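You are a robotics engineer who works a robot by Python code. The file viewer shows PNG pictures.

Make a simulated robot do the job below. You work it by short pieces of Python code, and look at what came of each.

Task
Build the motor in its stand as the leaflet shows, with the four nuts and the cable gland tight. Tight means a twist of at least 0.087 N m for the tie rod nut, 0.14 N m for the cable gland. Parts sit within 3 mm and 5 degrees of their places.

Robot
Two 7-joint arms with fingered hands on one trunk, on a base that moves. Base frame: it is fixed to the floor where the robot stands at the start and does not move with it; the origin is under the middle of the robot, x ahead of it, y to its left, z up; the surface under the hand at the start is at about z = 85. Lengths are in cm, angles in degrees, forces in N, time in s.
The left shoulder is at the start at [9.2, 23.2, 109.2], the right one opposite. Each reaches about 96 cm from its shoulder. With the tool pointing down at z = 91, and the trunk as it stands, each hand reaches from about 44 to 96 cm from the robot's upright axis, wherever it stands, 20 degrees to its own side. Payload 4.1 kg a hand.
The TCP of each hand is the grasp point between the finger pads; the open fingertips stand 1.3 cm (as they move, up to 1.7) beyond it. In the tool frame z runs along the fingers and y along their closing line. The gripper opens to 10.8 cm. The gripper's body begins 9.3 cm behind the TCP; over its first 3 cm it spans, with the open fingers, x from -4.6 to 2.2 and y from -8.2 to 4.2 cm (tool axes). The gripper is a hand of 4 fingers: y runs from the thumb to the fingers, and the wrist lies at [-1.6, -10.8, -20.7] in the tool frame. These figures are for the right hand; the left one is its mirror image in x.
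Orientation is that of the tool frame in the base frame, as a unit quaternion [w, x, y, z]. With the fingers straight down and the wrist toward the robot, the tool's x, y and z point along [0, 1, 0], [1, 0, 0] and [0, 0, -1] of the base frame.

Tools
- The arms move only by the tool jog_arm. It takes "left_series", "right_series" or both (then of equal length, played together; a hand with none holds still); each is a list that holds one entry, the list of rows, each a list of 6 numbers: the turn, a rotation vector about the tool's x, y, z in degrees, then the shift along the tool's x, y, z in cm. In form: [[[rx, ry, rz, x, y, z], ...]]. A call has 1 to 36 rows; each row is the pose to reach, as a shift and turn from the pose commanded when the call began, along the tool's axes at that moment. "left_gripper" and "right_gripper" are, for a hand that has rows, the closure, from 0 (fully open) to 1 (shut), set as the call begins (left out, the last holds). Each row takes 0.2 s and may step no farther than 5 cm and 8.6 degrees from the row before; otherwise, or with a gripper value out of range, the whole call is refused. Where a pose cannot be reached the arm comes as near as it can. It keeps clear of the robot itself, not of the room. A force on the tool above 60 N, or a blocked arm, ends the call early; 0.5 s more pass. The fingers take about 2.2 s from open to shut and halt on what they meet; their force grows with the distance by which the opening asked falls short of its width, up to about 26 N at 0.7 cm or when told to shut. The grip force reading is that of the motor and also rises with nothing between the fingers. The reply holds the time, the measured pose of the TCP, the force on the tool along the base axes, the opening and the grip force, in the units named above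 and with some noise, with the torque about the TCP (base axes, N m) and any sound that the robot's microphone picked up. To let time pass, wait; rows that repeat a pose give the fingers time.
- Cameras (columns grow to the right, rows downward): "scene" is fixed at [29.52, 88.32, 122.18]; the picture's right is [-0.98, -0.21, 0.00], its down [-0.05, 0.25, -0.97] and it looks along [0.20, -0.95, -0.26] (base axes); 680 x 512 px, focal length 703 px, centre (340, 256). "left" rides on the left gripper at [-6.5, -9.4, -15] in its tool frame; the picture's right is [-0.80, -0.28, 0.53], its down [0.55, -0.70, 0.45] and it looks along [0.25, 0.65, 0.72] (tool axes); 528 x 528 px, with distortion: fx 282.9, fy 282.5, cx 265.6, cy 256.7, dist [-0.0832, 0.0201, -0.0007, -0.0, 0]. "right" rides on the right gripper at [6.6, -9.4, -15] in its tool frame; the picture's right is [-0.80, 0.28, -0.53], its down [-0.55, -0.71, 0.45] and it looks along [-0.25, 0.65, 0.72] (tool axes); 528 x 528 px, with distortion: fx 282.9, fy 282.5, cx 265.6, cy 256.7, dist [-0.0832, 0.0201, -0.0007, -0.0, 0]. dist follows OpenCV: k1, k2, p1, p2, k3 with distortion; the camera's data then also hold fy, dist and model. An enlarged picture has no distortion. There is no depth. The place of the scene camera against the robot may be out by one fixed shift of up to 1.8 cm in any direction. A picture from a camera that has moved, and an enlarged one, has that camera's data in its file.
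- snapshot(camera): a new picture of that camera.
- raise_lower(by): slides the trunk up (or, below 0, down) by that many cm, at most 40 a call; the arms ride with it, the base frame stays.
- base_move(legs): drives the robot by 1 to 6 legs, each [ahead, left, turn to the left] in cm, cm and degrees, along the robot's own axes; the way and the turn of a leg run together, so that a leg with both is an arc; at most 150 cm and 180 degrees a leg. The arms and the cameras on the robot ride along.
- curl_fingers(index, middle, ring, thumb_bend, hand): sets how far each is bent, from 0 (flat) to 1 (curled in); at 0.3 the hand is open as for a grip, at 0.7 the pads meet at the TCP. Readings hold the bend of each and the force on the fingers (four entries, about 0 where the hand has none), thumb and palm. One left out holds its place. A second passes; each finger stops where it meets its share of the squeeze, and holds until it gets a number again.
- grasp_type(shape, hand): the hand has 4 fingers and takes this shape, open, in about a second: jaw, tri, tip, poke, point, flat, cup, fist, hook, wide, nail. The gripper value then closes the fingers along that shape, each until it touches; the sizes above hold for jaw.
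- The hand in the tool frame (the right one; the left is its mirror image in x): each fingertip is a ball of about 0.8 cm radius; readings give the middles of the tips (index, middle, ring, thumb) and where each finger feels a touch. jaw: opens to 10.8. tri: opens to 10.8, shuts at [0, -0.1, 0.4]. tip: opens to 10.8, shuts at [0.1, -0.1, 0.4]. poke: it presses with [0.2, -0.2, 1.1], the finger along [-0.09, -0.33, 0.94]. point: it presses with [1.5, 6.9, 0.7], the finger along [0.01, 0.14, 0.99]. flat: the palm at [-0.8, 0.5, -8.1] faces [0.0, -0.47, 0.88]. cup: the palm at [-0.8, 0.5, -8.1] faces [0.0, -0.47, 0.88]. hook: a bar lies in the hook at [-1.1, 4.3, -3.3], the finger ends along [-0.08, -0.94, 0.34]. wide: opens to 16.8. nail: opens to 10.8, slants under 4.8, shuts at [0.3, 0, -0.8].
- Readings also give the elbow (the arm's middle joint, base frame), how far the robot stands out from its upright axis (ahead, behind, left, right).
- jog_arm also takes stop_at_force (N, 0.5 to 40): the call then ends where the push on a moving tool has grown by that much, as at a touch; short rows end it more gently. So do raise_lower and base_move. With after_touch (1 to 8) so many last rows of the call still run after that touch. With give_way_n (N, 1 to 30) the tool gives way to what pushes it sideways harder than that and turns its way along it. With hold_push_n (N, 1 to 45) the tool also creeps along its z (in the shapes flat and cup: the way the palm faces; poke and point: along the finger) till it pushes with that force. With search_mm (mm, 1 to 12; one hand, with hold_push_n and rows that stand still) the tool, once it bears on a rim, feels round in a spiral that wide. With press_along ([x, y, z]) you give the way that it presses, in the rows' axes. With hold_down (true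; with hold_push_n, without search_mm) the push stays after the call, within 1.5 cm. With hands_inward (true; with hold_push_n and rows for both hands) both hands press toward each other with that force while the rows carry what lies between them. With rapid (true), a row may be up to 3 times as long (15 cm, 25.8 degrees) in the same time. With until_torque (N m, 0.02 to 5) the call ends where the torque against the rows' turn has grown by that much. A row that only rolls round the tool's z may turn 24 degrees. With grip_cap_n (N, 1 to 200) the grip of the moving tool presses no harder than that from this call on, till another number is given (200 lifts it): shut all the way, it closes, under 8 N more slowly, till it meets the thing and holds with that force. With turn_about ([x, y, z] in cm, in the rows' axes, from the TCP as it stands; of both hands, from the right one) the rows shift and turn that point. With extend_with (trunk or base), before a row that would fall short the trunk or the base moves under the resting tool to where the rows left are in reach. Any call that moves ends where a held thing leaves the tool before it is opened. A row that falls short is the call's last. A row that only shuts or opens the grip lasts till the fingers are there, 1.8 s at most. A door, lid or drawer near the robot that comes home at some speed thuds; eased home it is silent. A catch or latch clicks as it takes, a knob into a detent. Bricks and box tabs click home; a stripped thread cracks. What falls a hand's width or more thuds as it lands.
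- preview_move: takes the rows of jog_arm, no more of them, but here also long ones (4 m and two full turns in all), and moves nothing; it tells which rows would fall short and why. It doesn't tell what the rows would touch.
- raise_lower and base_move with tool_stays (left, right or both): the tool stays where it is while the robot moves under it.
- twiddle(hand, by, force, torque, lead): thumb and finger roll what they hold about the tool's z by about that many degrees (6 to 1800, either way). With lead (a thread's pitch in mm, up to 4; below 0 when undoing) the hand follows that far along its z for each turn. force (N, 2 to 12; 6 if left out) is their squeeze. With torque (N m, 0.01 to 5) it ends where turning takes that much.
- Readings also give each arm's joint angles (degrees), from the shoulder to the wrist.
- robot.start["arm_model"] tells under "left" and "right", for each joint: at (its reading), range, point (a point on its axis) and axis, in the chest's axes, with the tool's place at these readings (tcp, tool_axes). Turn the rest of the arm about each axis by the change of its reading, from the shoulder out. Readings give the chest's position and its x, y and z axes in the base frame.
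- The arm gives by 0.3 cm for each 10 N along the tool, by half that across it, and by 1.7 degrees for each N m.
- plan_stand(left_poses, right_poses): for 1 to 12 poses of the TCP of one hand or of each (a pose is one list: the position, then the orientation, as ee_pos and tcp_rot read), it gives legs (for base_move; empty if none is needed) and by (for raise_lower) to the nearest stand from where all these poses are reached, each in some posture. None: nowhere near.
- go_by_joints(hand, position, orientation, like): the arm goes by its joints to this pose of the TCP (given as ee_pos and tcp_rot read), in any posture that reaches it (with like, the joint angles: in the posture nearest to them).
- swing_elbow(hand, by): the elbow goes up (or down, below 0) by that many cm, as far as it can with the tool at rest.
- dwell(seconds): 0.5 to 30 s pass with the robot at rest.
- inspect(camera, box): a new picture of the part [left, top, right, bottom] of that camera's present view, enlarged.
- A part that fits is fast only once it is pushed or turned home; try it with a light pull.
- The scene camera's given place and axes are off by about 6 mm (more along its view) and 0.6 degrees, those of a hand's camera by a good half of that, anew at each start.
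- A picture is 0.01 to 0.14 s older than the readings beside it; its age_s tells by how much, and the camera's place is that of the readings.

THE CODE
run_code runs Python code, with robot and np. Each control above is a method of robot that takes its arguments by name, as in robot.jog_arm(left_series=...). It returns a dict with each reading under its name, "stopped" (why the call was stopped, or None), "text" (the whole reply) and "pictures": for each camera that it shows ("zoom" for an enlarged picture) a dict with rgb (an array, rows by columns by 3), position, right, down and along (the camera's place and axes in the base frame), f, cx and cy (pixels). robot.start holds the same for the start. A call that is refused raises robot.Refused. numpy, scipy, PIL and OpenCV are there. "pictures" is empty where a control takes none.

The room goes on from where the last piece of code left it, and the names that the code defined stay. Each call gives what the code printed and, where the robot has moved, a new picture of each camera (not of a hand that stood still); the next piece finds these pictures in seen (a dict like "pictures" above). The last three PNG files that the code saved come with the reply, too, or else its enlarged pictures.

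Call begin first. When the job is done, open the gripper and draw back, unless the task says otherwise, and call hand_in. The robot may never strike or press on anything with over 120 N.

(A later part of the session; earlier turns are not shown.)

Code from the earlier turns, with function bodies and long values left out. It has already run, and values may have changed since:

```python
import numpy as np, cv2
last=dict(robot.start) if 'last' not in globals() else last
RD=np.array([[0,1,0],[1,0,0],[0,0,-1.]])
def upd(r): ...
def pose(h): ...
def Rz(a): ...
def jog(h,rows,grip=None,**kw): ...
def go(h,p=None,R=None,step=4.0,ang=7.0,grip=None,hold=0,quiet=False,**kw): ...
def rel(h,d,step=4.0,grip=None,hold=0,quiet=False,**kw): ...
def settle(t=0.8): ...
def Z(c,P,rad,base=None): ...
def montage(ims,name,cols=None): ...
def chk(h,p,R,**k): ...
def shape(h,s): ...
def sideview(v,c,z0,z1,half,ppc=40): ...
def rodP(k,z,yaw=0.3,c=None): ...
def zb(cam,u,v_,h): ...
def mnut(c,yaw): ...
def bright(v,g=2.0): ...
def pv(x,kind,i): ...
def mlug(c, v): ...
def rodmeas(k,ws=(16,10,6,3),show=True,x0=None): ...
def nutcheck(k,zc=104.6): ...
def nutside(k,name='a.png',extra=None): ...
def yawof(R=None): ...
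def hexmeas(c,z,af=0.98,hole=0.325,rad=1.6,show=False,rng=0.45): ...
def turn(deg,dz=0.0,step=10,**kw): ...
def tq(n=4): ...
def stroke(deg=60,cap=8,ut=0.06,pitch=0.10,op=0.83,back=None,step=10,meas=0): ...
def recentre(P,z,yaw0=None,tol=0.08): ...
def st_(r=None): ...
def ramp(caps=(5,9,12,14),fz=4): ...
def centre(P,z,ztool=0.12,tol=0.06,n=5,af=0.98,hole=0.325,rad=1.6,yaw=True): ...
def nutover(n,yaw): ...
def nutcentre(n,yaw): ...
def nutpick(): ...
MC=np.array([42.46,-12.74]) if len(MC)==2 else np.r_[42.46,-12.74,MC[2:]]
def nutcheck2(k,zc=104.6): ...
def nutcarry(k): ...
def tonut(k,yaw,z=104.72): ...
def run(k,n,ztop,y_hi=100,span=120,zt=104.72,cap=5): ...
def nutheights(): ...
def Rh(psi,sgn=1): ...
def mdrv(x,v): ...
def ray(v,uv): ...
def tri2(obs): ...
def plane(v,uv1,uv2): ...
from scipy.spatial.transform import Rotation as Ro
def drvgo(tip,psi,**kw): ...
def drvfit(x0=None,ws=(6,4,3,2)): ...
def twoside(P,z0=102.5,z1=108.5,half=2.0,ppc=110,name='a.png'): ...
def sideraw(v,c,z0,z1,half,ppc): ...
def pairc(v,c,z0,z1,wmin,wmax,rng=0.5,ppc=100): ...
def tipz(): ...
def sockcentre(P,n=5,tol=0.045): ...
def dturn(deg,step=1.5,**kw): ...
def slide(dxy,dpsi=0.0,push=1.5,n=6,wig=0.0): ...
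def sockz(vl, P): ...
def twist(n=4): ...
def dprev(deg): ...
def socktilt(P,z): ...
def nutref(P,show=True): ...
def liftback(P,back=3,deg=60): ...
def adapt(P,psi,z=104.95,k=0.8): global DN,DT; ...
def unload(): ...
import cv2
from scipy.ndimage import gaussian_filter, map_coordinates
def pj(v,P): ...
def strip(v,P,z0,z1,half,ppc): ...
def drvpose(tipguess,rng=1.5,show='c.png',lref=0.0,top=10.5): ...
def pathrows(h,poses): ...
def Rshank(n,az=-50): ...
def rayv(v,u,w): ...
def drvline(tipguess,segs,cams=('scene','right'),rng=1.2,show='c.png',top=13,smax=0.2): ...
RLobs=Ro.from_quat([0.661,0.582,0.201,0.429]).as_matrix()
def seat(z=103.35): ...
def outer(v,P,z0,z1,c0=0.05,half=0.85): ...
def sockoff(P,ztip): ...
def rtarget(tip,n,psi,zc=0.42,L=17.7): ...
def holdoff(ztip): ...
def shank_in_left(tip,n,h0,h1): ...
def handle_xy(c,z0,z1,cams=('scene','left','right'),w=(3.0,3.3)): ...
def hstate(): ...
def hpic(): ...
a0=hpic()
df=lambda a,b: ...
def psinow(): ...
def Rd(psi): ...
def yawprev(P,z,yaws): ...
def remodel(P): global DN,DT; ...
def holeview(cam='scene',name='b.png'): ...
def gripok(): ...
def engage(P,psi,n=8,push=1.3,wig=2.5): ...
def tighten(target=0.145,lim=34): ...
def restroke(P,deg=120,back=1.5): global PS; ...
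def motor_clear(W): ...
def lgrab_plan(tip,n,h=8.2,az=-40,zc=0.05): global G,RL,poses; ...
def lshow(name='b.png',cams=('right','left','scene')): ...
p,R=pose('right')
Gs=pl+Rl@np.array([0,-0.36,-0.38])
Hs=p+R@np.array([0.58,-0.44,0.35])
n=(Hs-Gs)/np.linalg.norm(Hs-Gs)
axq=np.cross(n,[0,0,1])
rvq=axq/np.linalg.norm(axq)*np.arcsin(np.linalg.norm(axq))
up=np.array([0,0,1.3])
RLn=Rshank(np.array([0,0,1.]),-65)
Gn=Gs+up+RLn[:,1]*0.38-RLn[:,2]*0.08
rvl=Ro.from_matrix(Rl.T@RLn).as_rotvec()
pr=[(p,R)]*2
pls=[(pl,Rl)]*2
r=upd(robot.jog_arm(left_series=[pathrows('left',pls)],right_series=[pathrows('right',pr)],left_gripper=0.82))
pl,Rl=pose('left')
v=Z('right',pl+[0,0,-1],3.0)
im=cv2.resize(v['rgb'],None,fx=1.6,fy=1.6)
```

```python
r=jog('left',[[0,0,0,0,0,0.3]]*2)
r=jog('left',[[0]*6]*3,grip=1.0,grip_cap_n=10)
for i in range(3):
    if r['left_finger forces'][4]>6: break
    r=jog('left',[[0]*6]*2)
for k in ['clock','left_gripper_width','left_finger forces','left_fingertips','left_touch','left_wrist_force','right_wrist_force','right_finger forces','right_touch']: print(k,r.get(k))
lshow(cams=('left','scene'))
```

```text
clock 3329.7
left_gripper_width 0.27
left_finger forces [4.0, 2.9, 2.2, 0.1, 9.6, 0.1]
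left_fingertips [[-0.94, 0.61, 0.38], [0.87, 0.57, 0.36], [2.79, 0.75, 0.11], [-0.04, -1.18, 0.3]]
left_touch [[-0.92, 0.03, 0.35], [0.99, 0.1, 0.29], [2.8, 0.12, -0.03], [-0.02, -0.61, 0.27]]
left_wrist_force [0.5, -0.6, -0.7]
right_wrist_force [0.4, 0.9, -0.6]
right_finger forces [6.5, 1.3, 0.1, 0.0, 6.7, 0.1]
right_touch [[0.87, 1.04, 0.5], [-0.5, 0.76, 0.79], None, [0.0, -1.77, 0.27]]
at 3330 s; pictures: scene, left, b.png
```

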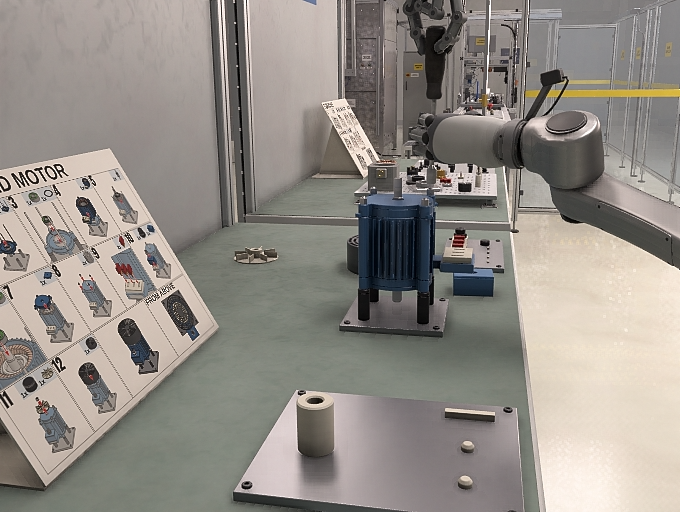

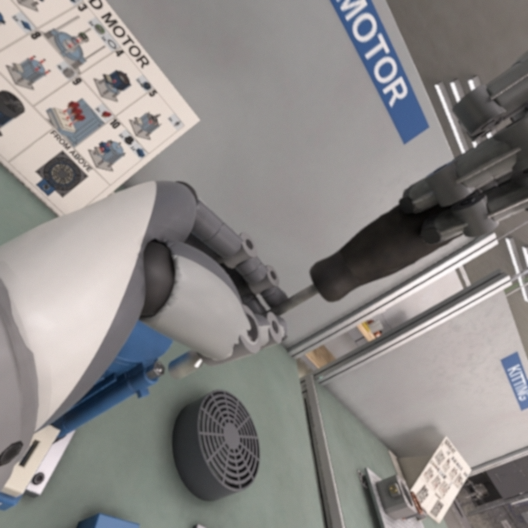

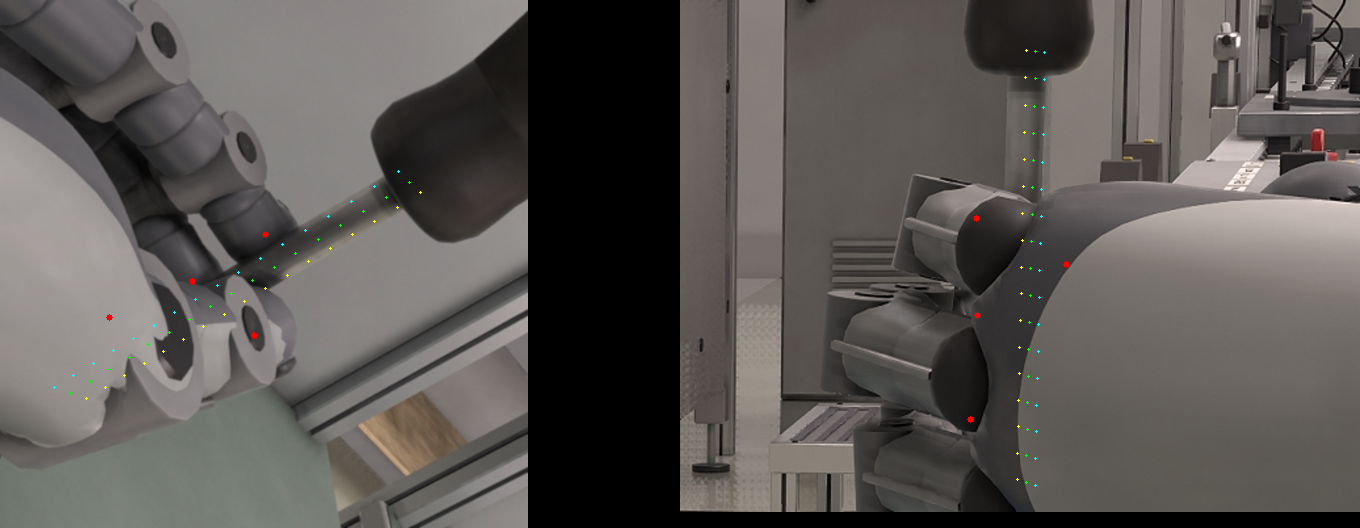

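```python
p,R=pose('right'); Hs=p+R@np.array([0.55,-0.44,0.35]); RT=Rz(150)@RD; pt=Hs-RT@np.array([-0.03,-0.3,0.35]); rv=Ro.from_matrix(R.T@RT).as_rotvec()
ps=[(p,R)]*3+[(p+(pt-p)*f,R@Ro.from_rotvec(rv*f).as_matrix()) for f in (0.5,1)]
r=jog('right',pathrows('right',ps),grip=0.55)
for k in ['clock','right_gripper_width','right_fingertips','right_finger forces','left_finger forces','left_touch']: print(k,r.get(k))
p,R=pose('right'); xy=handle_xy(Hs,121.0,122.3,w=(2.9,3.45)); print(R.T@(np.r_[xy,p[2]]-p))
montage([Z(cam,p,5)['rgb'] for cam in ('scene','left','right')],'b.png',3)
```

```text
clock 3332.4
right_gripper_width 4.91
right_fingertips [[0.92, 3.18, 0.41], [-0.98, 3.02, 0.36], [-2.71, -0.72, -6.06], [-0.27, -3.28, 0.3]]
right_finger forces [0.0, 0.0, 0.1, 0.0, 0.0, 0.0]
left_finger forces [4.7, 2.7, 0.8, 0.1, 8.4, 0.0]
left_touch [[-0.95, 0.11, 0.14], [0.87, 0.06, 0.26], [2.61, -0.06, 0.07], [-0.01, -0.53, 0.17]]
scene -0.27 3.45
left 0.57 3.07
right -0.39 3.02
xy [ 38.12 -19.3 ] res [0.12 0.08 0.19]
[ 0.68 -0.92 -0.  ]
at 3332 s; pictures: scene, right, c.png, b.png
```

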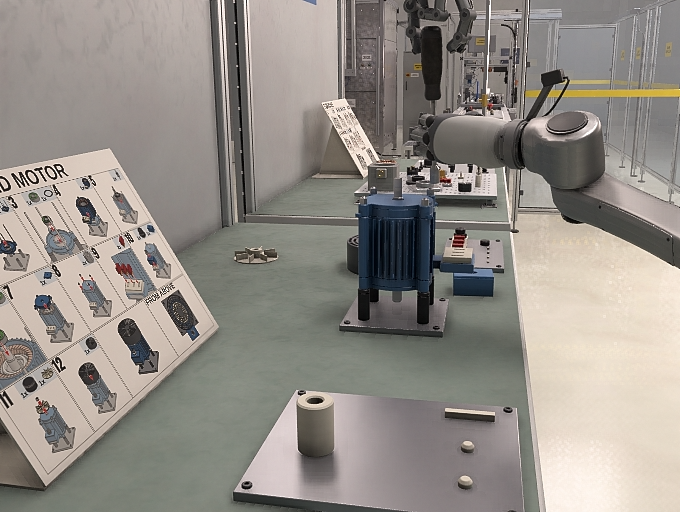

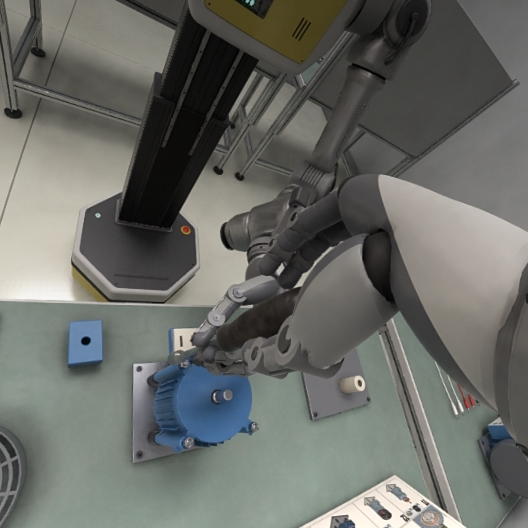

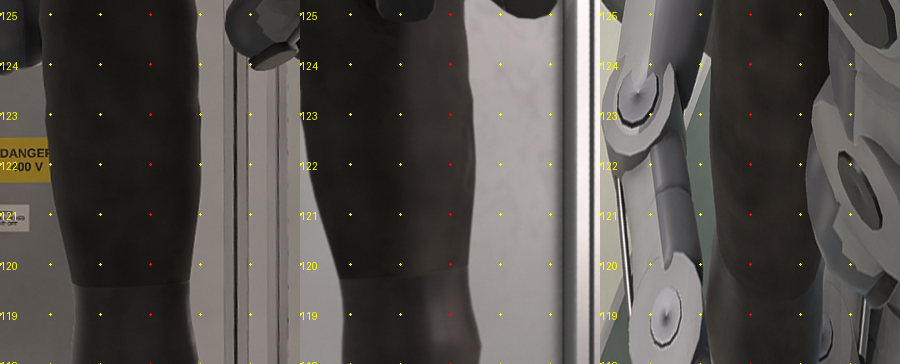

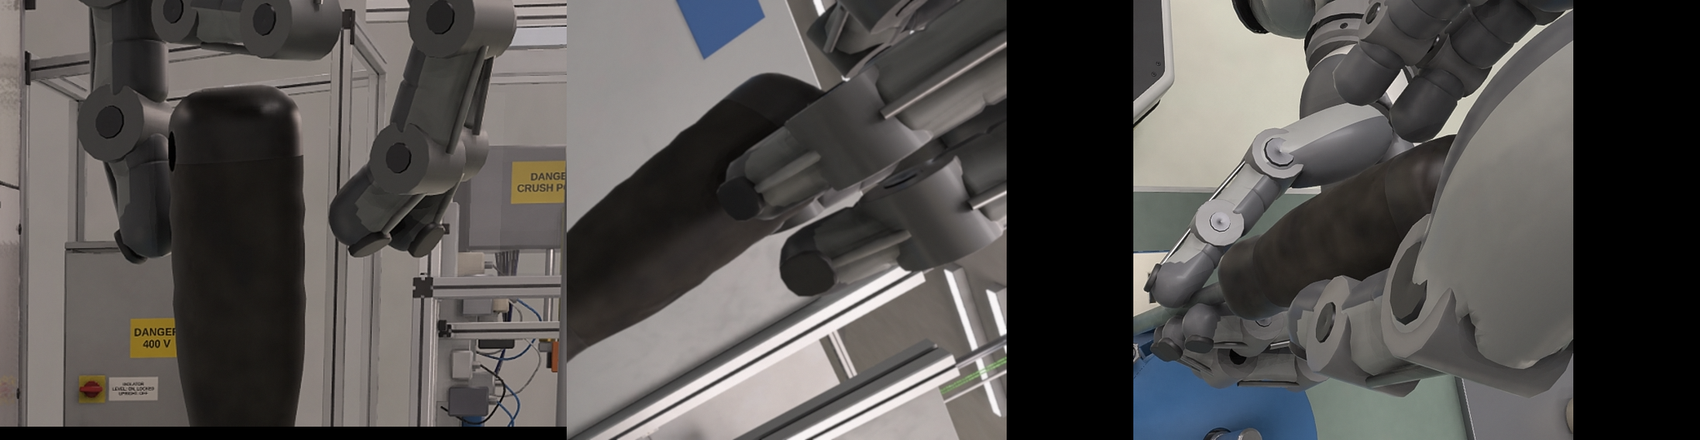

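```python
pl,Rl=pose('left'); Gs=pl+Rl@np.array([0,-0.25,0.15]); H2=Hs+np.array([0.45,1.36+0.3,-0.15]); n=(H2-Gs)/np.linalg.norm(H2-Gs); print(n)
axq=np.cross([0,0,1],n); Q=Ro.from_rotvec(axq/np.linalg.norm(axq)*np.arcsin(np.linalg.norm(axq))*0.9).as_matrix(); RT2=Q@RT
p,R=pose('right'); pt=H2-RT2@np.array([-0.03,-0.3,0.35]); rv=Ro.from_matrix(R.T@RT2).as_rotvec()
ps=[(p+(pt-p)*f,R@Ro.from_rotvec(rv*f).as_matrix()) for f in (0.7,1,1,1,1,1)]
r=jog('right',pathrows('right',ps),grip=1.0,grip_cap_n=12)
for k in ['clock','right_gripper_width','right_fingertips','right_finger forces','right_touch','left_finger forces','left_touch']: print(k,r.get(k))
p,R=pose('right'); montage([Z(cam,p,5)['rgb'] for cam in ('scene','left','right')],'b.png',3)
```

```text
[0.04 0.13 0.99]
clock 3334.1
right_gripper_width 2.56
right_fingertips [[0.92, 1.65, 0.38], [-0.92, 2.16, 0.44], [-2.68, -0.67, -6.31], [-0.08, -2.31, 0.3]]
right_finger forces [2.4, 3.2, 0.1, 0.0, 5.4, 0.0]
right_touch [[0.59, 1.21, 0.45], [-0.79, 1.57, 0.45], None, [-0.23, -1.63, 0.34]]
left_finger forces [4.5, 2.9, 1.2, 0.1, 8.8, 0.1]
left_touch [[-0.86, 0.15, 0.12], [0.89, 0.14, 0.19], [2.75, -0.15, 0.07], [0.0, -0.53, 0.1]]
at 3334 s; pictures: scene, right, b.png
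```

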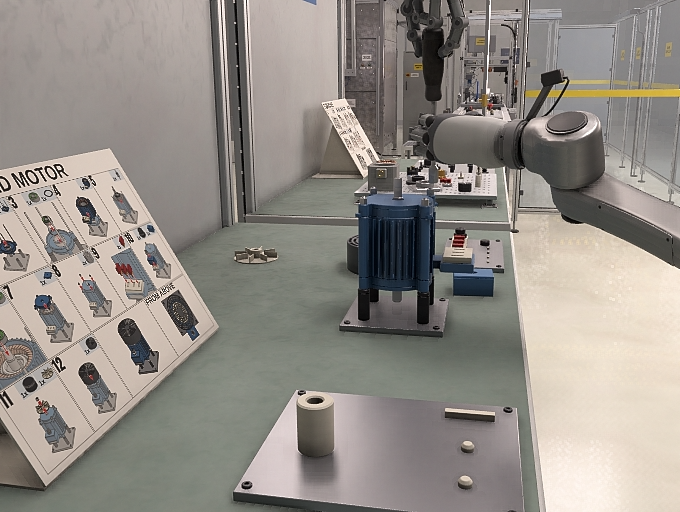

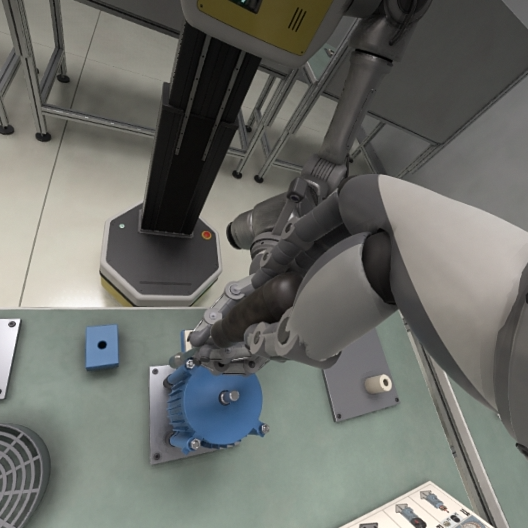

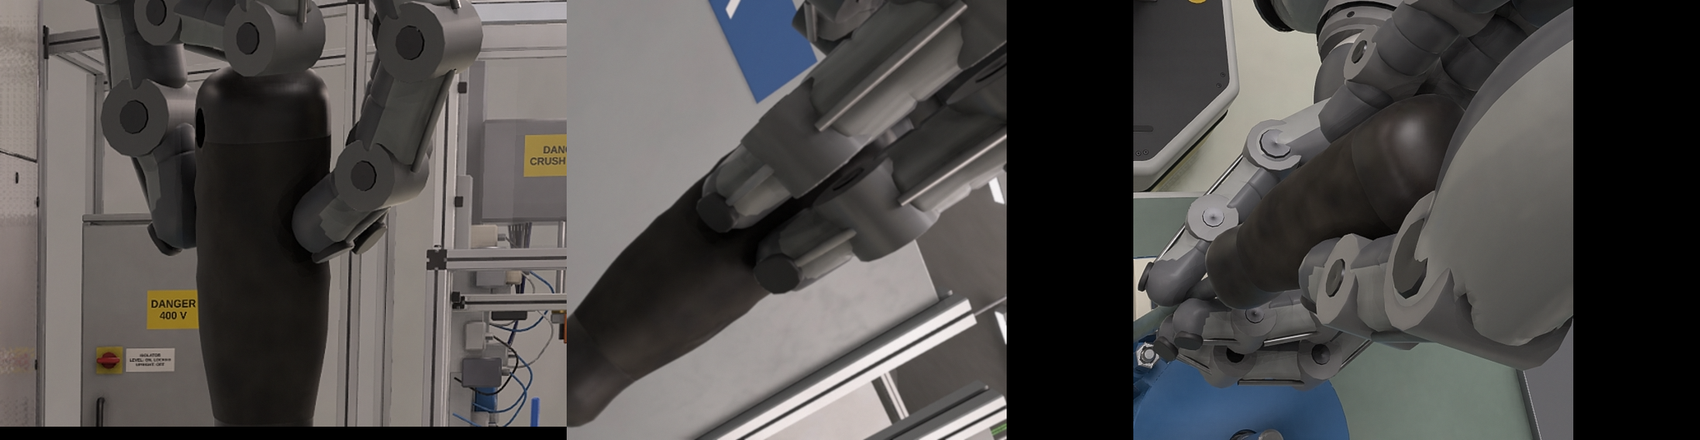

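```python
def hcentre(r=None):
    r=r or last; t=r['right_touch']; P_=np.array([t[0][:2],t[1][:2],t[3][:2]]); f=r['right_fingertips']; Fp=np.array([f[0][:2],f[1][:2],f[3][:2]]); out=[]
    for X in (P_,Fp):
        A=2*(X[1:]-X[0]); b=(X[1:]**2).sum(1)-(X[0]**2).sum(); c=np.linalg.solve(A,b); out.append(np.r_[c,np.linalg.norm(X[0]-c)])
    return out
print(hcentre())
r=jog('right',[[0]*6]*2+[[0,0,0,-0.55,0.2,0]]*2,grip=0.62); print(r['clock'],r['right_gripper_width'],r['right_fingertips'],r['left_touch'])
a0=[Z(cam,pose('right')[0],5)['rgb'] for cam in ('scene','left','right')]
r=jog('right',[[0]*6]*5,grip=1.0,grip_cap_n=12)
for k in ['clock','right_gripper_width','right_fingertips','right_finger forces','right_touch','left_finger forces','left_touch']: print(k,r.get(k))
print(hcentre())
p,R=pose('right'); montage(a0+[Z(cam,p,5)['rgb'] for cam in ('scene','left','right')],'b.png',3)
```

```text
[array([-0.47, -0.02,  1.62]), array([-0.55, -0.08,  2.27])]
Traceback (most recent call last):
  File "code312", line 7, in <module>
    r=jog('right',[[0]*6]*2+[[0,0,0,-0.55,0.2,0]]*2,grip=0.62); print(r['clock'],r['right_gripper_width'],r['right_fingertips'],r['left_touch'])
                                                                                                                                ~^^^^^^^^^^^^^^
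KeyError: 'left_touch'
at 3336 s; pictures: scene, right
```

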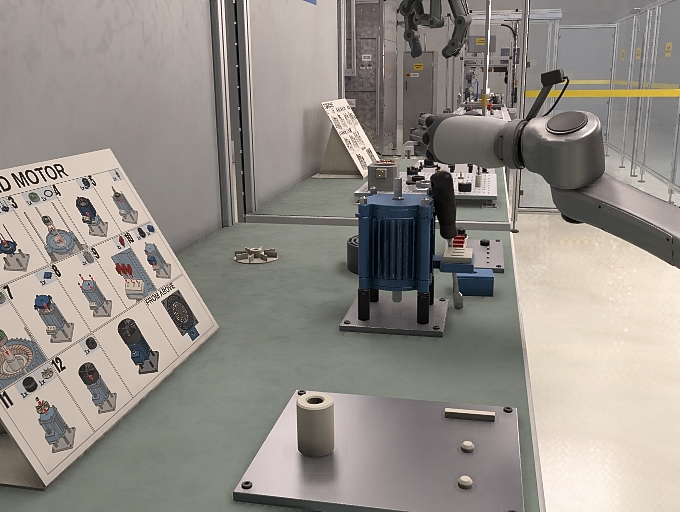

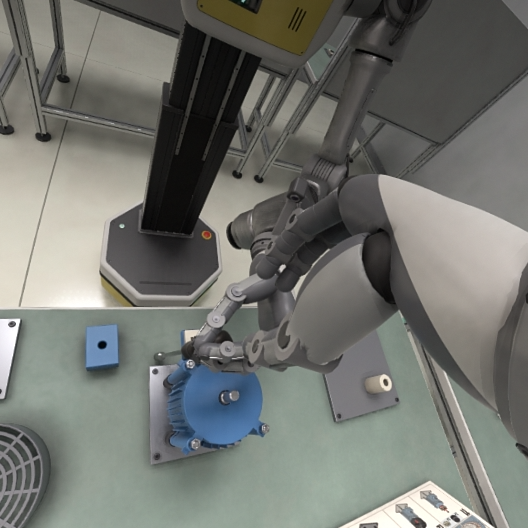

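```python
print(last['text'][-900:])
r=settle(2.0); print(r.get('sound'),r['left_finger forces'])
vs=Z('scene',[35,-20,93],14); vr=Z('right',[35,-22,90],16); vl=Z('left',[35,-22,90],16)
montage([vs['rgb'],vr['rgb'],vl['rgb']],'b.png',3)
```

```text
.04]
right_wrist_force: [0.2, -0.3, 0.1]
right_torque: [-0.01, 0.03, -0.05]
right_gripper_width: 3.97
right_grip_force: 0.1
right_shape: tri
right_bend: [0.55, 0.55, 0.95, 0.56]
right_finger forces: [0.0, 0.0, 0.0, 0.0, 0.1, 0.0]
right_fingertips: [[0.97, 2.84, 0.43], [-0.95, 2.88, 0.43], [-2.76, -0.66, -6.0], [-0.26, -2.85, 0.34]]
right_joint angles: [101.8, 29.8, -113.5, 41.6, -26.2, 103.9, 55.5]
right_elbow: [18.71, -34.3, 147.87]
right joints allow a turn about the tool's z of: [110.0, -30.0]
trunk travel left (down, up): [-88.4, 5.6]
robot x, y, heading: [-27.58, -7.76, -0.2]
stands out: [83.3, 28.9, 33.4, 34.9]
chest position: [-27.07, -7.9, 137.63]
chest axes: [[1.0, -0.0029, -0.0046], [0.0029, 1.0, 0.0002], [0.0046, -0.0003, 1.0]]
heard: thud
stops so far: 1, the hardest at 72 N
stopped in row 2 (left hand): the held thing left the tool; the commanded pose is now the measured one
None [0.0, 0.0, 0.0, 0.0, 0.0, 0.1]
at 3338 s; pictures: scene, b.png
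```

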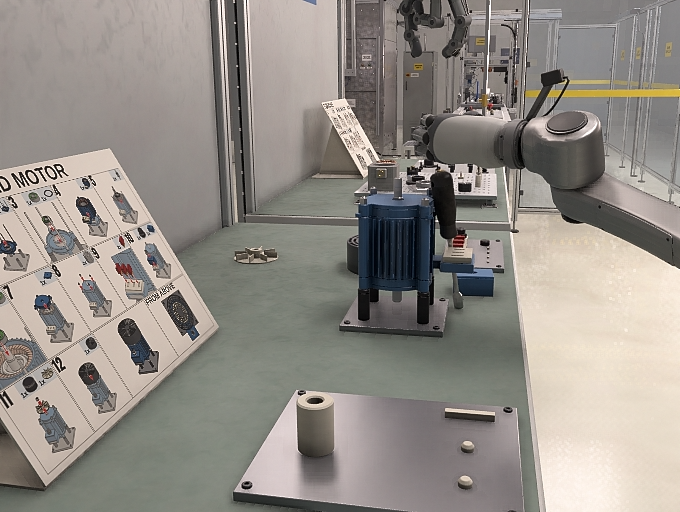

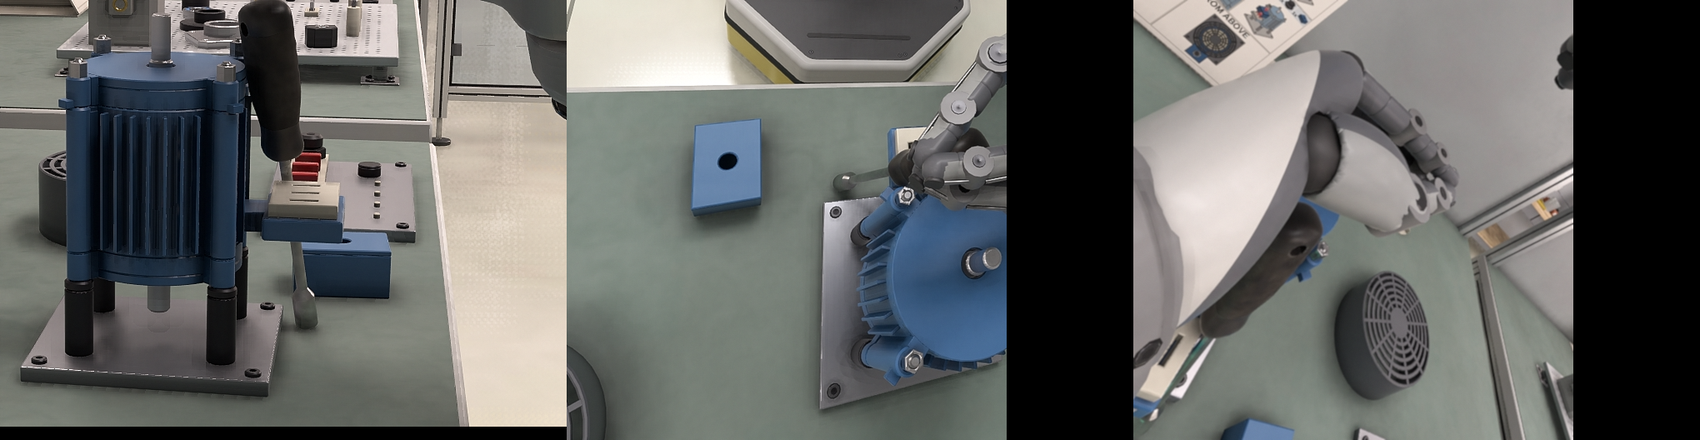

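```python
rel('right',[0,0,3],step=1.5,quiet=True)
rel('left',[0,0,3.5],step=1.0,quiet=True)
pl,Rl=pose('left'); go('left',[27,-2,116],Rl,step=3,quiet=True)
go('left',[25,2,110],RLobs,step=3,ang=8,quiet=True); shape('left','fist'); go('left',[24.5,2,104.5],RLobs,step=3); settle(0.5)
c=[35,-16.5,97]; montage([sideview(Z(cam,c,14),c,84.5,110,6,26) for cam in ('scene','left')]+[Z('right',[36,-15.5,105],7)['rgb']],'b.png',3)
```

```text
left p [ 24.46   2.25 104.28] z [ 0.76 -0.33 -0.55] y [0.6  0.04 0.8 ] F [-0.5, -0.5, -0.2] T [0.0, -0.03, 0.0] w 0.0 gf 0.0 ff [0.1, 0.1, 0.0, 0.0, 0.0, 0.1] stop: None
at 3349 s; pictures: scene, right, left, b.png
```

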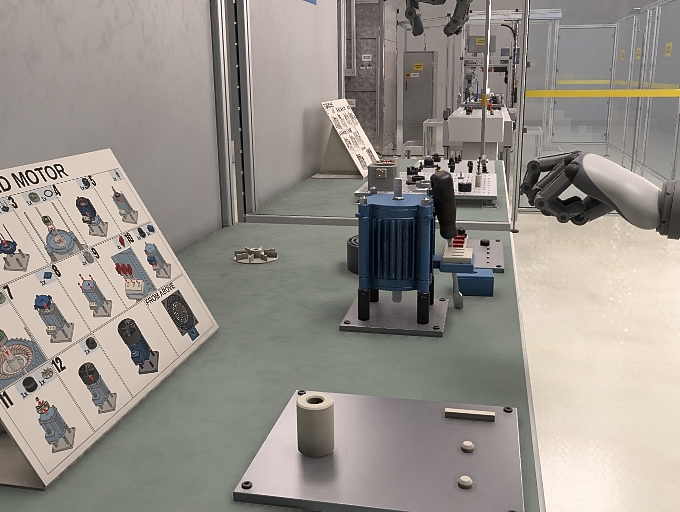

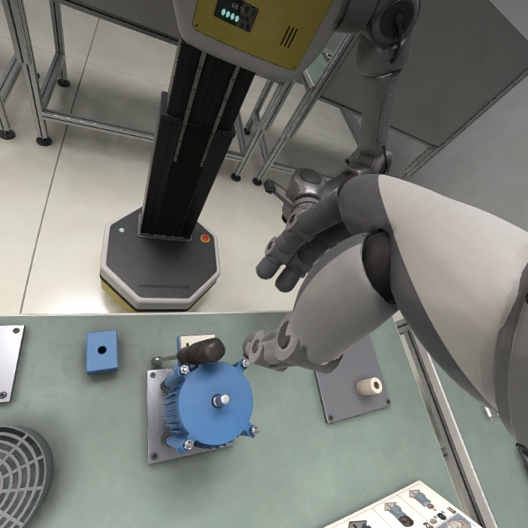

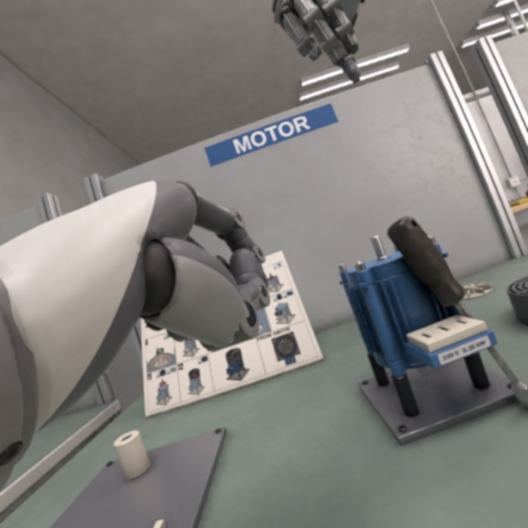

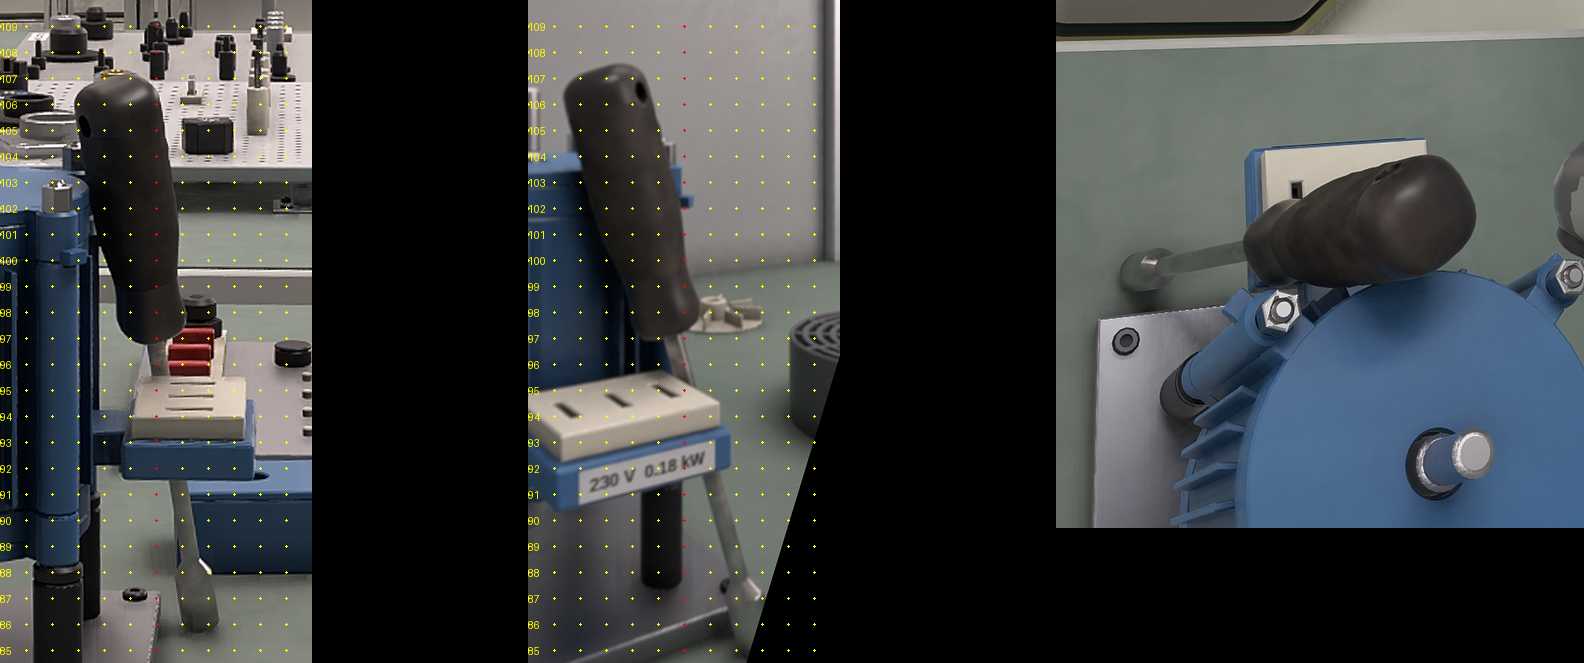

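```python
c=np.array([35,-16.5,97.]); cams={k:Z(k,c,14) for k in ('scene','left','right')}
def sray(v,s,z):
    d=c[:2]-np.array(v['position'][:2]); d/=np.linalg.norm(d); e=np.array([d[1],-d[0],0]); X=np.array([c[0],c[1],z])+e*s; C=np.array(v['position']); return C,(X-C)/np.linalg.norm(X-C)
pl_=[]
for k,pts in (('scene',[(-1.46,105.9),(1.6,86.5)]),('left',[(-3.0,106.0),(2.35,87.5)])):
    (C,a),(C,b)=[sray(cams[k],*q) for q in pts]; nn=np.cross(a,b); nn/=np.linalg.norm(nn); pl_.append((nn,nn@C))
Nn=np.array([q[0] for q in pl_]); bb=np.array([q[1] for q in pl_]); at=lambda z: np.r_[np.linalg.solve(Nn[:,:2],bb-Nn[:,2]*z),z]
tip=at(85.45); n=at(105)-tip; n/=np.linalg.norm(n); print(tip,n,tip+n*23.3)
def drawdrv(tip,n,name='b.png',cen=None,rad=7):
    ims=[]; cen=tip+n*19 if cen is None else cen
    for k in ('scene','left','right'):
        v=Z(k,cen,rad); im=v['rgb'].copy(); u=np.cross(n,np.array(v['position'])-cen); u/=np.linalg.norm(u)
        for h_,r_ in [(h_,0.34) for h_ in np.arange(3,12.5,0.5)]+[(h_,1.6) for h_ in np.arange(17,22.6,0.4)]+[(23.3,0),(23.3,0.6)]:
            for sg in (-1,1):
                q=pj(v,tip+n*h_+u*r_*sg); cv2.circle(im,(int(q[0]),int(q[1])),1,(255,255,0),-1)
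        ims.append(im)
    montage(ims,name,3)
drawdrv(tip,n)
```

```text
[ 33.46 -19.02  85.45] [0.13 0.24 0.96] [ 36.48 -13.31 107.84]
at 3349 s; pictures: b.png
```

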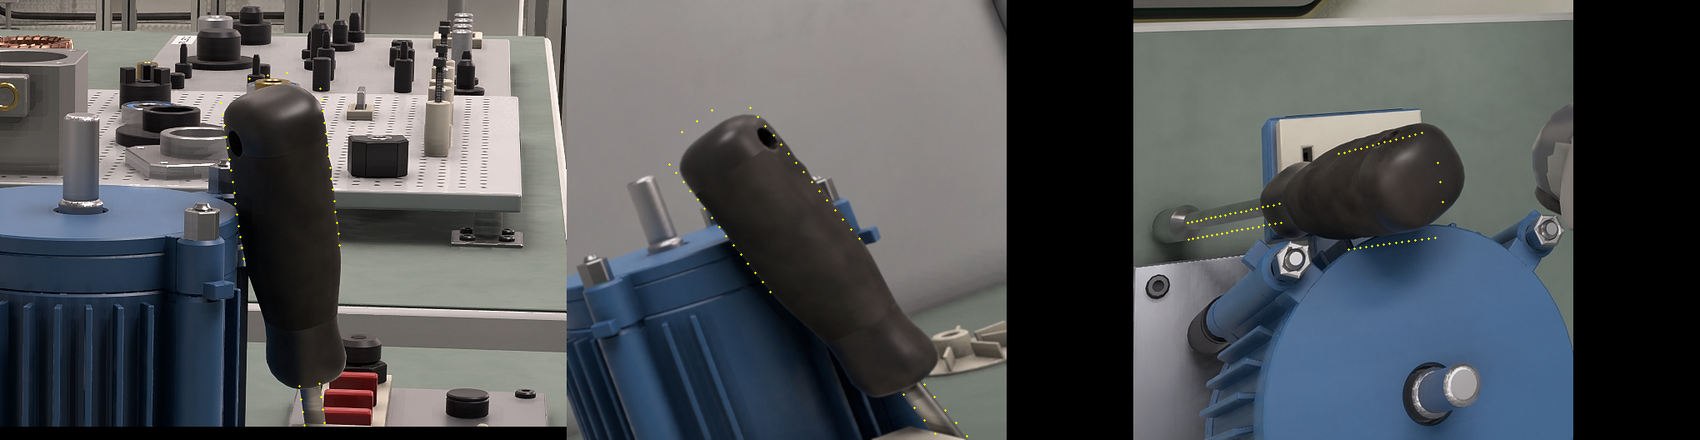

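```python
tip=tip+np.array([-0.1,0,0]); H=tip+n*20.45
def Rtilt(psi,n):
    axq=np.cross([0,0,1],n); return Ro.from_rotvec(axq/np.linalg.norm(axq)*np.arcsin(np.linalg.norm(axq))).as_matrix()@Rz(psi)@RD
def tipclear(pt,Rt):
    F_=[[0.95,y,0.42] for y in (1.6,2.2,2.9)]+[[-0.92,y,0.42] for y in (1.6,2.2,2.9)]+[[-0.2,y,0.3] for y in (-2.3,-2.9)]
    W=pt+np.array(F_)@Rt.T; obs=[(np.array(MC[:2]),5.5,103.4)]+[(rodP(k,104)[:2],0.6,104.4) for k in range(4)]+[(rodP(k,104)[:2],0.8,103.4) for k in range(4)]
    return min(np.hypot(np.maximum(np.linalg.norm(W[:,:2]-c_,axis=1)-r_,0),np.maximum(W[:,2]-zt,0)).min() for c_,r_,zt in obs)-0.9
for psi in range(40,181,10):
    Rt=Rtilt(psi,n); pt=H-Rt@np.array([-0.05,-0.3,0.35]); print(psi,'clear %.2f'%tipclear(pt,Rt),end=' '); chk('right',pt,Rt)
```

```text
40 clear -0.19 chk [ 36.25 -13.7  105.35] q [ 114.   27. -147.   86.  -34.   12.  172.] e0.45 m0 minz 101.9 elbow [ 17. -32. 154.]
50 clear -0.19 chk [ 36.2  -13.67 105.35] q [ 111.   30. -145.   86.  -24.   13.  151.] e0.00 m2 minz 101.9 elbow [ 18. -34. 153.]
60 clear -0.14 chk [ 36.15 -13.65 105.35] q [ 101.   37. -126.   80.  -46.   28.  154.] e0.00 m18 minz 102.0 elbow [ 18. -39. 148.]
70 clear -0.18 chk [ 36.1  -13.63 105.36] q [  91.   40. -110.   74.  -55.   41.  146.] e0.00 m26 minz 101.9 elbow [ 18. -42. 143.]
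80 clear -0.19 chk [ 36.05 -13.63 105.36] q [ 84.  39. -97.  69. -59.  53. 135.] e0.00 m37 minz 101.7 elbow [ 18. -43. 139.]
90 clear -0.05 chk [ 36.   -13.63 105.37] q [ 81.  37. -93.  64. -57.  61. 123.] e0.00 m49 minz 101.6 elbow [ 18. -42. 137.]
100 clear 0.28 chk [ 35.95 -13.64 105.38] q [ 80.  34. -91.  58. -55.  68. 112.] e0.00 m47 minz 101.7 elbow [ 19. -41. 135.]
110 clear 0.50 chk [ 35.9  -13.66 105.39] q [ 79.  31. -91.  52. -53.  76. 101.] e0.00 m39 minz 101.7 elbow [ 19. -39. 135.]
120 clear 0.34 chk [ 35.86 -13.69 105.4 ] q [ 81.  27. -95.  46. -48.  82.  89.] e0.00 m33 minz 101.9 elbow [ 19. -36. 135.]
130 clear 0.30 chk [ 35.82 -13.73 105.42] q [  82.   23. -100.   39.  -43.   89.   78.] e0.00 m26 minz 102.1 elbow [ 20. -34. 134.]
140 clear 0.40 chk [ 35.79 -13.77 105.43] q [  84.   18. -106.   31.  -39.   96.   66.] e0.00 m19 minz 102.4 elbow [ 20. -30. 134.]
150 clear 0.65 chk [ 35.77 -13.81 105.45] q [  84.   13. -114.   21.  -34.  104.   54.] e0.00 m11 minz 102.8 elbow [ 19. -27. 133.]
160 clear 0.71 chk [ 35.76 -13.86 105.46] q [  85.    6. -147.   12.   -8.  112.   39.] e0.03 m0 minz 102.6 elbow [ 19. -24. 131.]
170 clear 0.59 chk [ 35.75 -13.91 105.47] q [  85.    4. -147.   10.  -12.  115.   29.] e0.58 m0 minz 102.4 elbow [ 18. -23. 131.]
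180 clear 0.47 chk [ 35.76 -13.96 105.49] q [  87.    4. -147.   13.  -17.  115.   21.] e1.03 m0 minz 102.2 elbow [ 18. -22. 132.]
at 3349 s; pictures: none, as the robot has not moved
```

```python
Rt=Rtilt(112,n); pt=H-Rt@np.array([-0.05,-0.3,0.35])
go('right',pt+n*12,Rt,step=2.5,ang=6,grip=0.56,quiet=True); go('right',pt+n*2.6,Rt,step=1.0,stop_at_force=3); settle(0.6)
def handle_in_tool(zs,show='c.png',rng=0.9):
    p,R=pose('right'); A=[];b=[];ims=[]
    for k in ('scene','left','right'):
        cen=p+R@np.array([0,-0.3,np.mean(zs)]); v=Z(k,cen,4.5); C=R.T@(np.array(v['position'])-p); d=np.array([0,-0.3])-C[:2]; d/=np.linalg.norm(d); e=np.array([d[1],-d[0]])*-1
        s=np.arange(-3,3.001,0.02); zz=np.arange(zs[0]-3,zs[1]+2,0.02)
        X=np.zeros((len(zz),len(s),3)); X[...,:2]=np.array([0,-0.3])+s[None,:,None]*e; X[...,2]=zz[:,None]
        uv=pj(v,p+X@R.T).astype(np.float32); im=cv2.remap(v['rgb'],uv[...,0],uv[...,1],cv2.INTER_LINEAR)
        m=(zz>zs[0])&(zz<zs[1]); L=np.log(im[m].astype(float).mean(2)+8).mean(0); g=gaussian_filter(L,1.5,order=1); best=(-9,0,0)
        for w in range(148,176):
            sc=np.sqrt(np.maximum(-g[:-w],0))+np.sqrt(np.maximum(g[w:],0)); cc=s[:-w]+w*0.01; sc[abs(cc)>rng]=0; j=sc.argmax()
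            if sc[j]>best[0]: best=(sc[j],cc[j],w*0.02)
        o=np.clip(255*(im/255)**0.6,0,255).astype(np.uint8); o[:,150]=(255,0,0)
        for sg in (-1,1): o[m,int(round((best[1]+sg*best[2]/2+3)*50))]=(255,255,0)
        ims.append(o); A.append(e); b.append(e@np.array([0,-0.3])+best[1]); print(k,np.round(best,2),e)
    montage(ims,show,3); A=np.array(A); b=np.array(b); xy=np.linalg.lstsq(A,b,rcond=None)[0]; print('handle in tool',xy,'res',A@xy-b); return xy
handle_in_tool((2.6,3.6))
```

```text
right p [ 36.27 -13.43 107.96] z [-0.13 -0.25 -0.96] y [-0.38  0.91 -0.18] F [0.6, 0.6, 0.0] T [-0.01, -0.01, 0.01] w 4.47 gf 0.0 ff [0.1, 0.0, 0.0, 0.1, 0.1, 0.0] stop: None
scene [ 1.   -0.16  3.24] [0.96 0.27]
left [ 0.85 -0.37  3.3 ] [ 0.74 -0.67]
right [ 0.81 -0.35  2.98] [-0.82 -0.57]
handle in tool [-0.12  0.21] res [ 0.18 -0.06  0.16]
at 3357 s; pictures: scene, right, c.png
```

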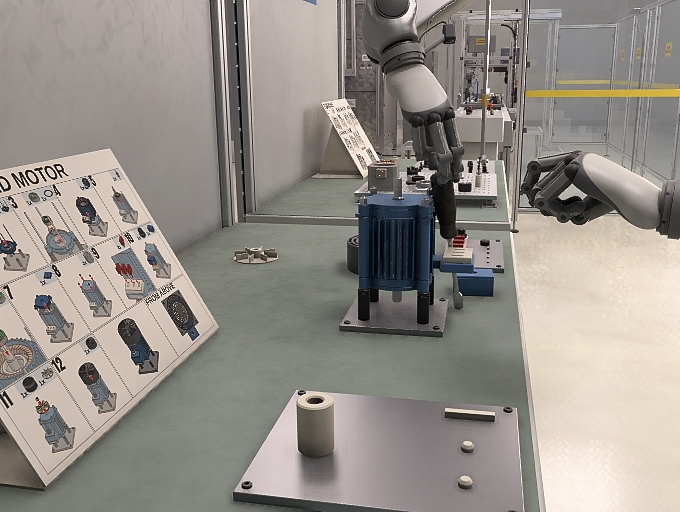

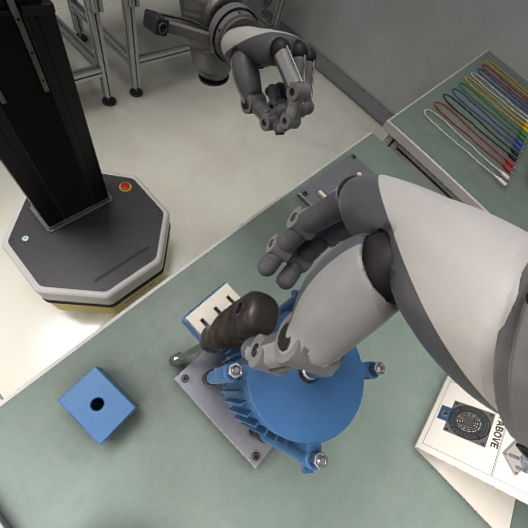

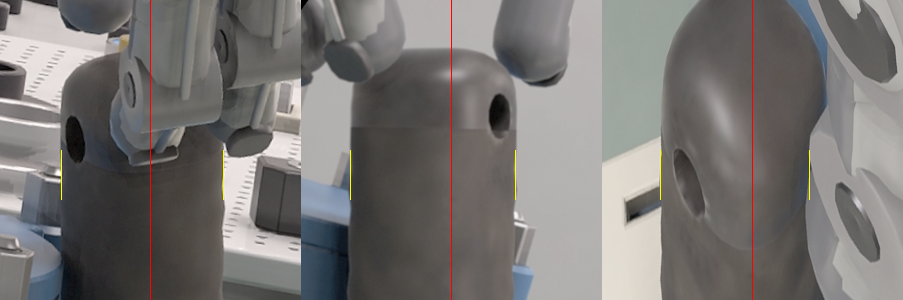

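```python
r=jog('right',[[0,0,0,-0.15,0.3,0]]+[[0,0,0,-0.15,0.3,0.3*(i+1)] for i in range(9)],stop_at_force=2.5); print(r['stopped'],r['right_finger forces'],r['right_ee_pos']); settle(0.5)
handle_in_tool((2.0,3.0)); print(last['right_fingertips'])
p,R=pose('right'); montage([Z(cam,p,5)['rgb'] for cam in ('scene','left','right')],'b.png',3)
```

```text
None [0.0, 0.1, 0.0, 0.0, 0.0, 0.0] [35.92, -13.76, 105.29]
scene [ 0.62 -0.04  3.36] [0.96 0.27]
left [ 0.47 -0.23  3.5 ] [ 0.73 -0.68]
right [ 0.84 -0.26  2.96] [-0.82 -0.57]
handle in tool [-0.03  0.05] res [ 0.1  -0.03  0.09]
[[0.97, 3.12, 0.39], [-0.89, 3.12, 0.36], [-2.76, -0.66, -6.0], [-0.34, -3.14, 0.31]]
at 3360 s; pictures: scene, right, c.png, b.png
```

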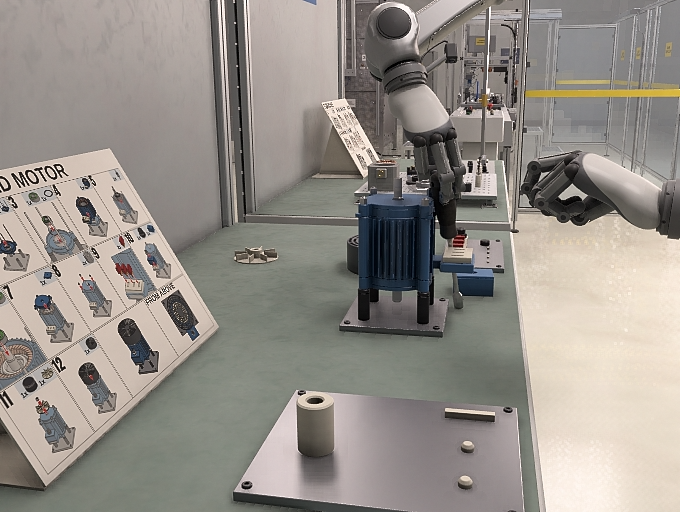

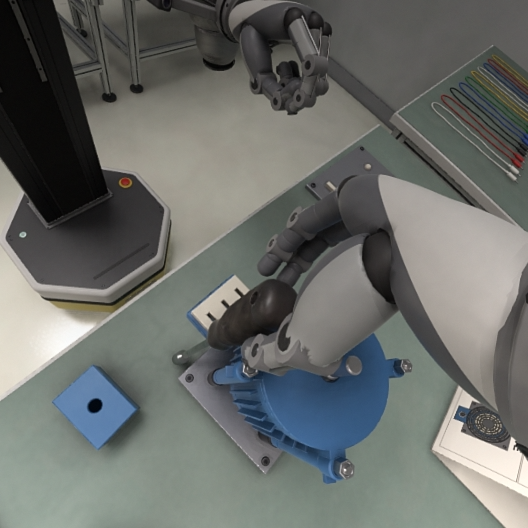

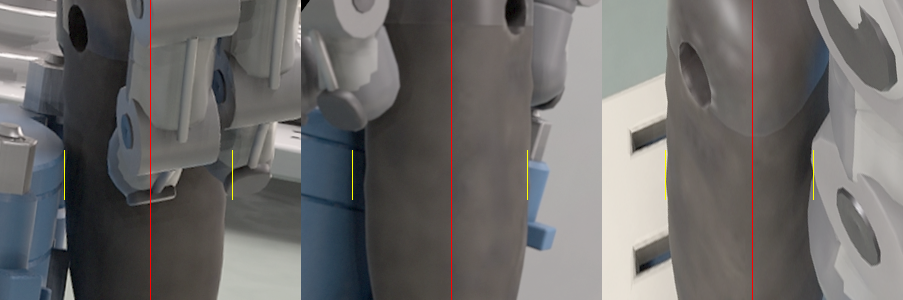

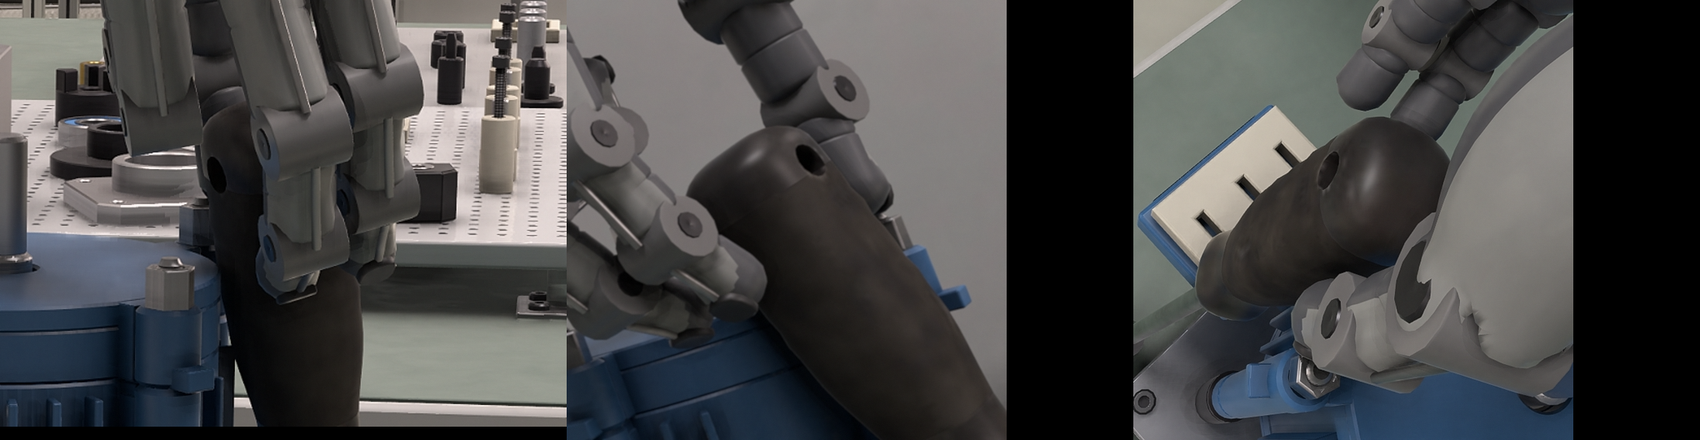

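```python
r=jog('right',[[0]*6]*9,grip=1.0,grip_cap_n=8)
for i in range(3):
    if r['right_finger forces'][4]>3: break
    r=jog('right',[[0]*6]*3)
for k in ['clock','right_gripper_width','right_fingertips','right_finger forces','right_touch','right_wrist_force']: print(k,r.get(k))
print(hcentre()); handle_in_tool((2.0,3.0))
```

```text
clock 3362.5
right_gripper_width 2.59
right_fingertips [[0.95, 2.14, 0.44], [-1.01, 2.12, 0.39], [-2.7, -0.49, -7.08], [-0.01, -2.13, 0.27]]
right_finger forces [3.9, 2.2, 0.1, 0.1, 6.6, 0.1]
right_touch [[0.81, 1.62, 0.56], [-0.69, 1.49, 0.43], None, [0.05, -1.47, 0.34]]
right_wrist_force [0.2, 1.0, 0.3]
[array([0.18, 0.14, 1.61]), array([-0.01,  0.11,  2.24])]
scene [0.75 0.2  3.2 ] [0.96 0.27]
left [ 0.41 -0.31  3.5 ] [ 0.73 -0.68]
right [ 0.64 -0.37  3.46] [-0.82 -0.57]
handle in tool [0.07 0.24] res [ 0.01 -0.    0.01]
at 3363 s; pictures: scene, right, c.png
```

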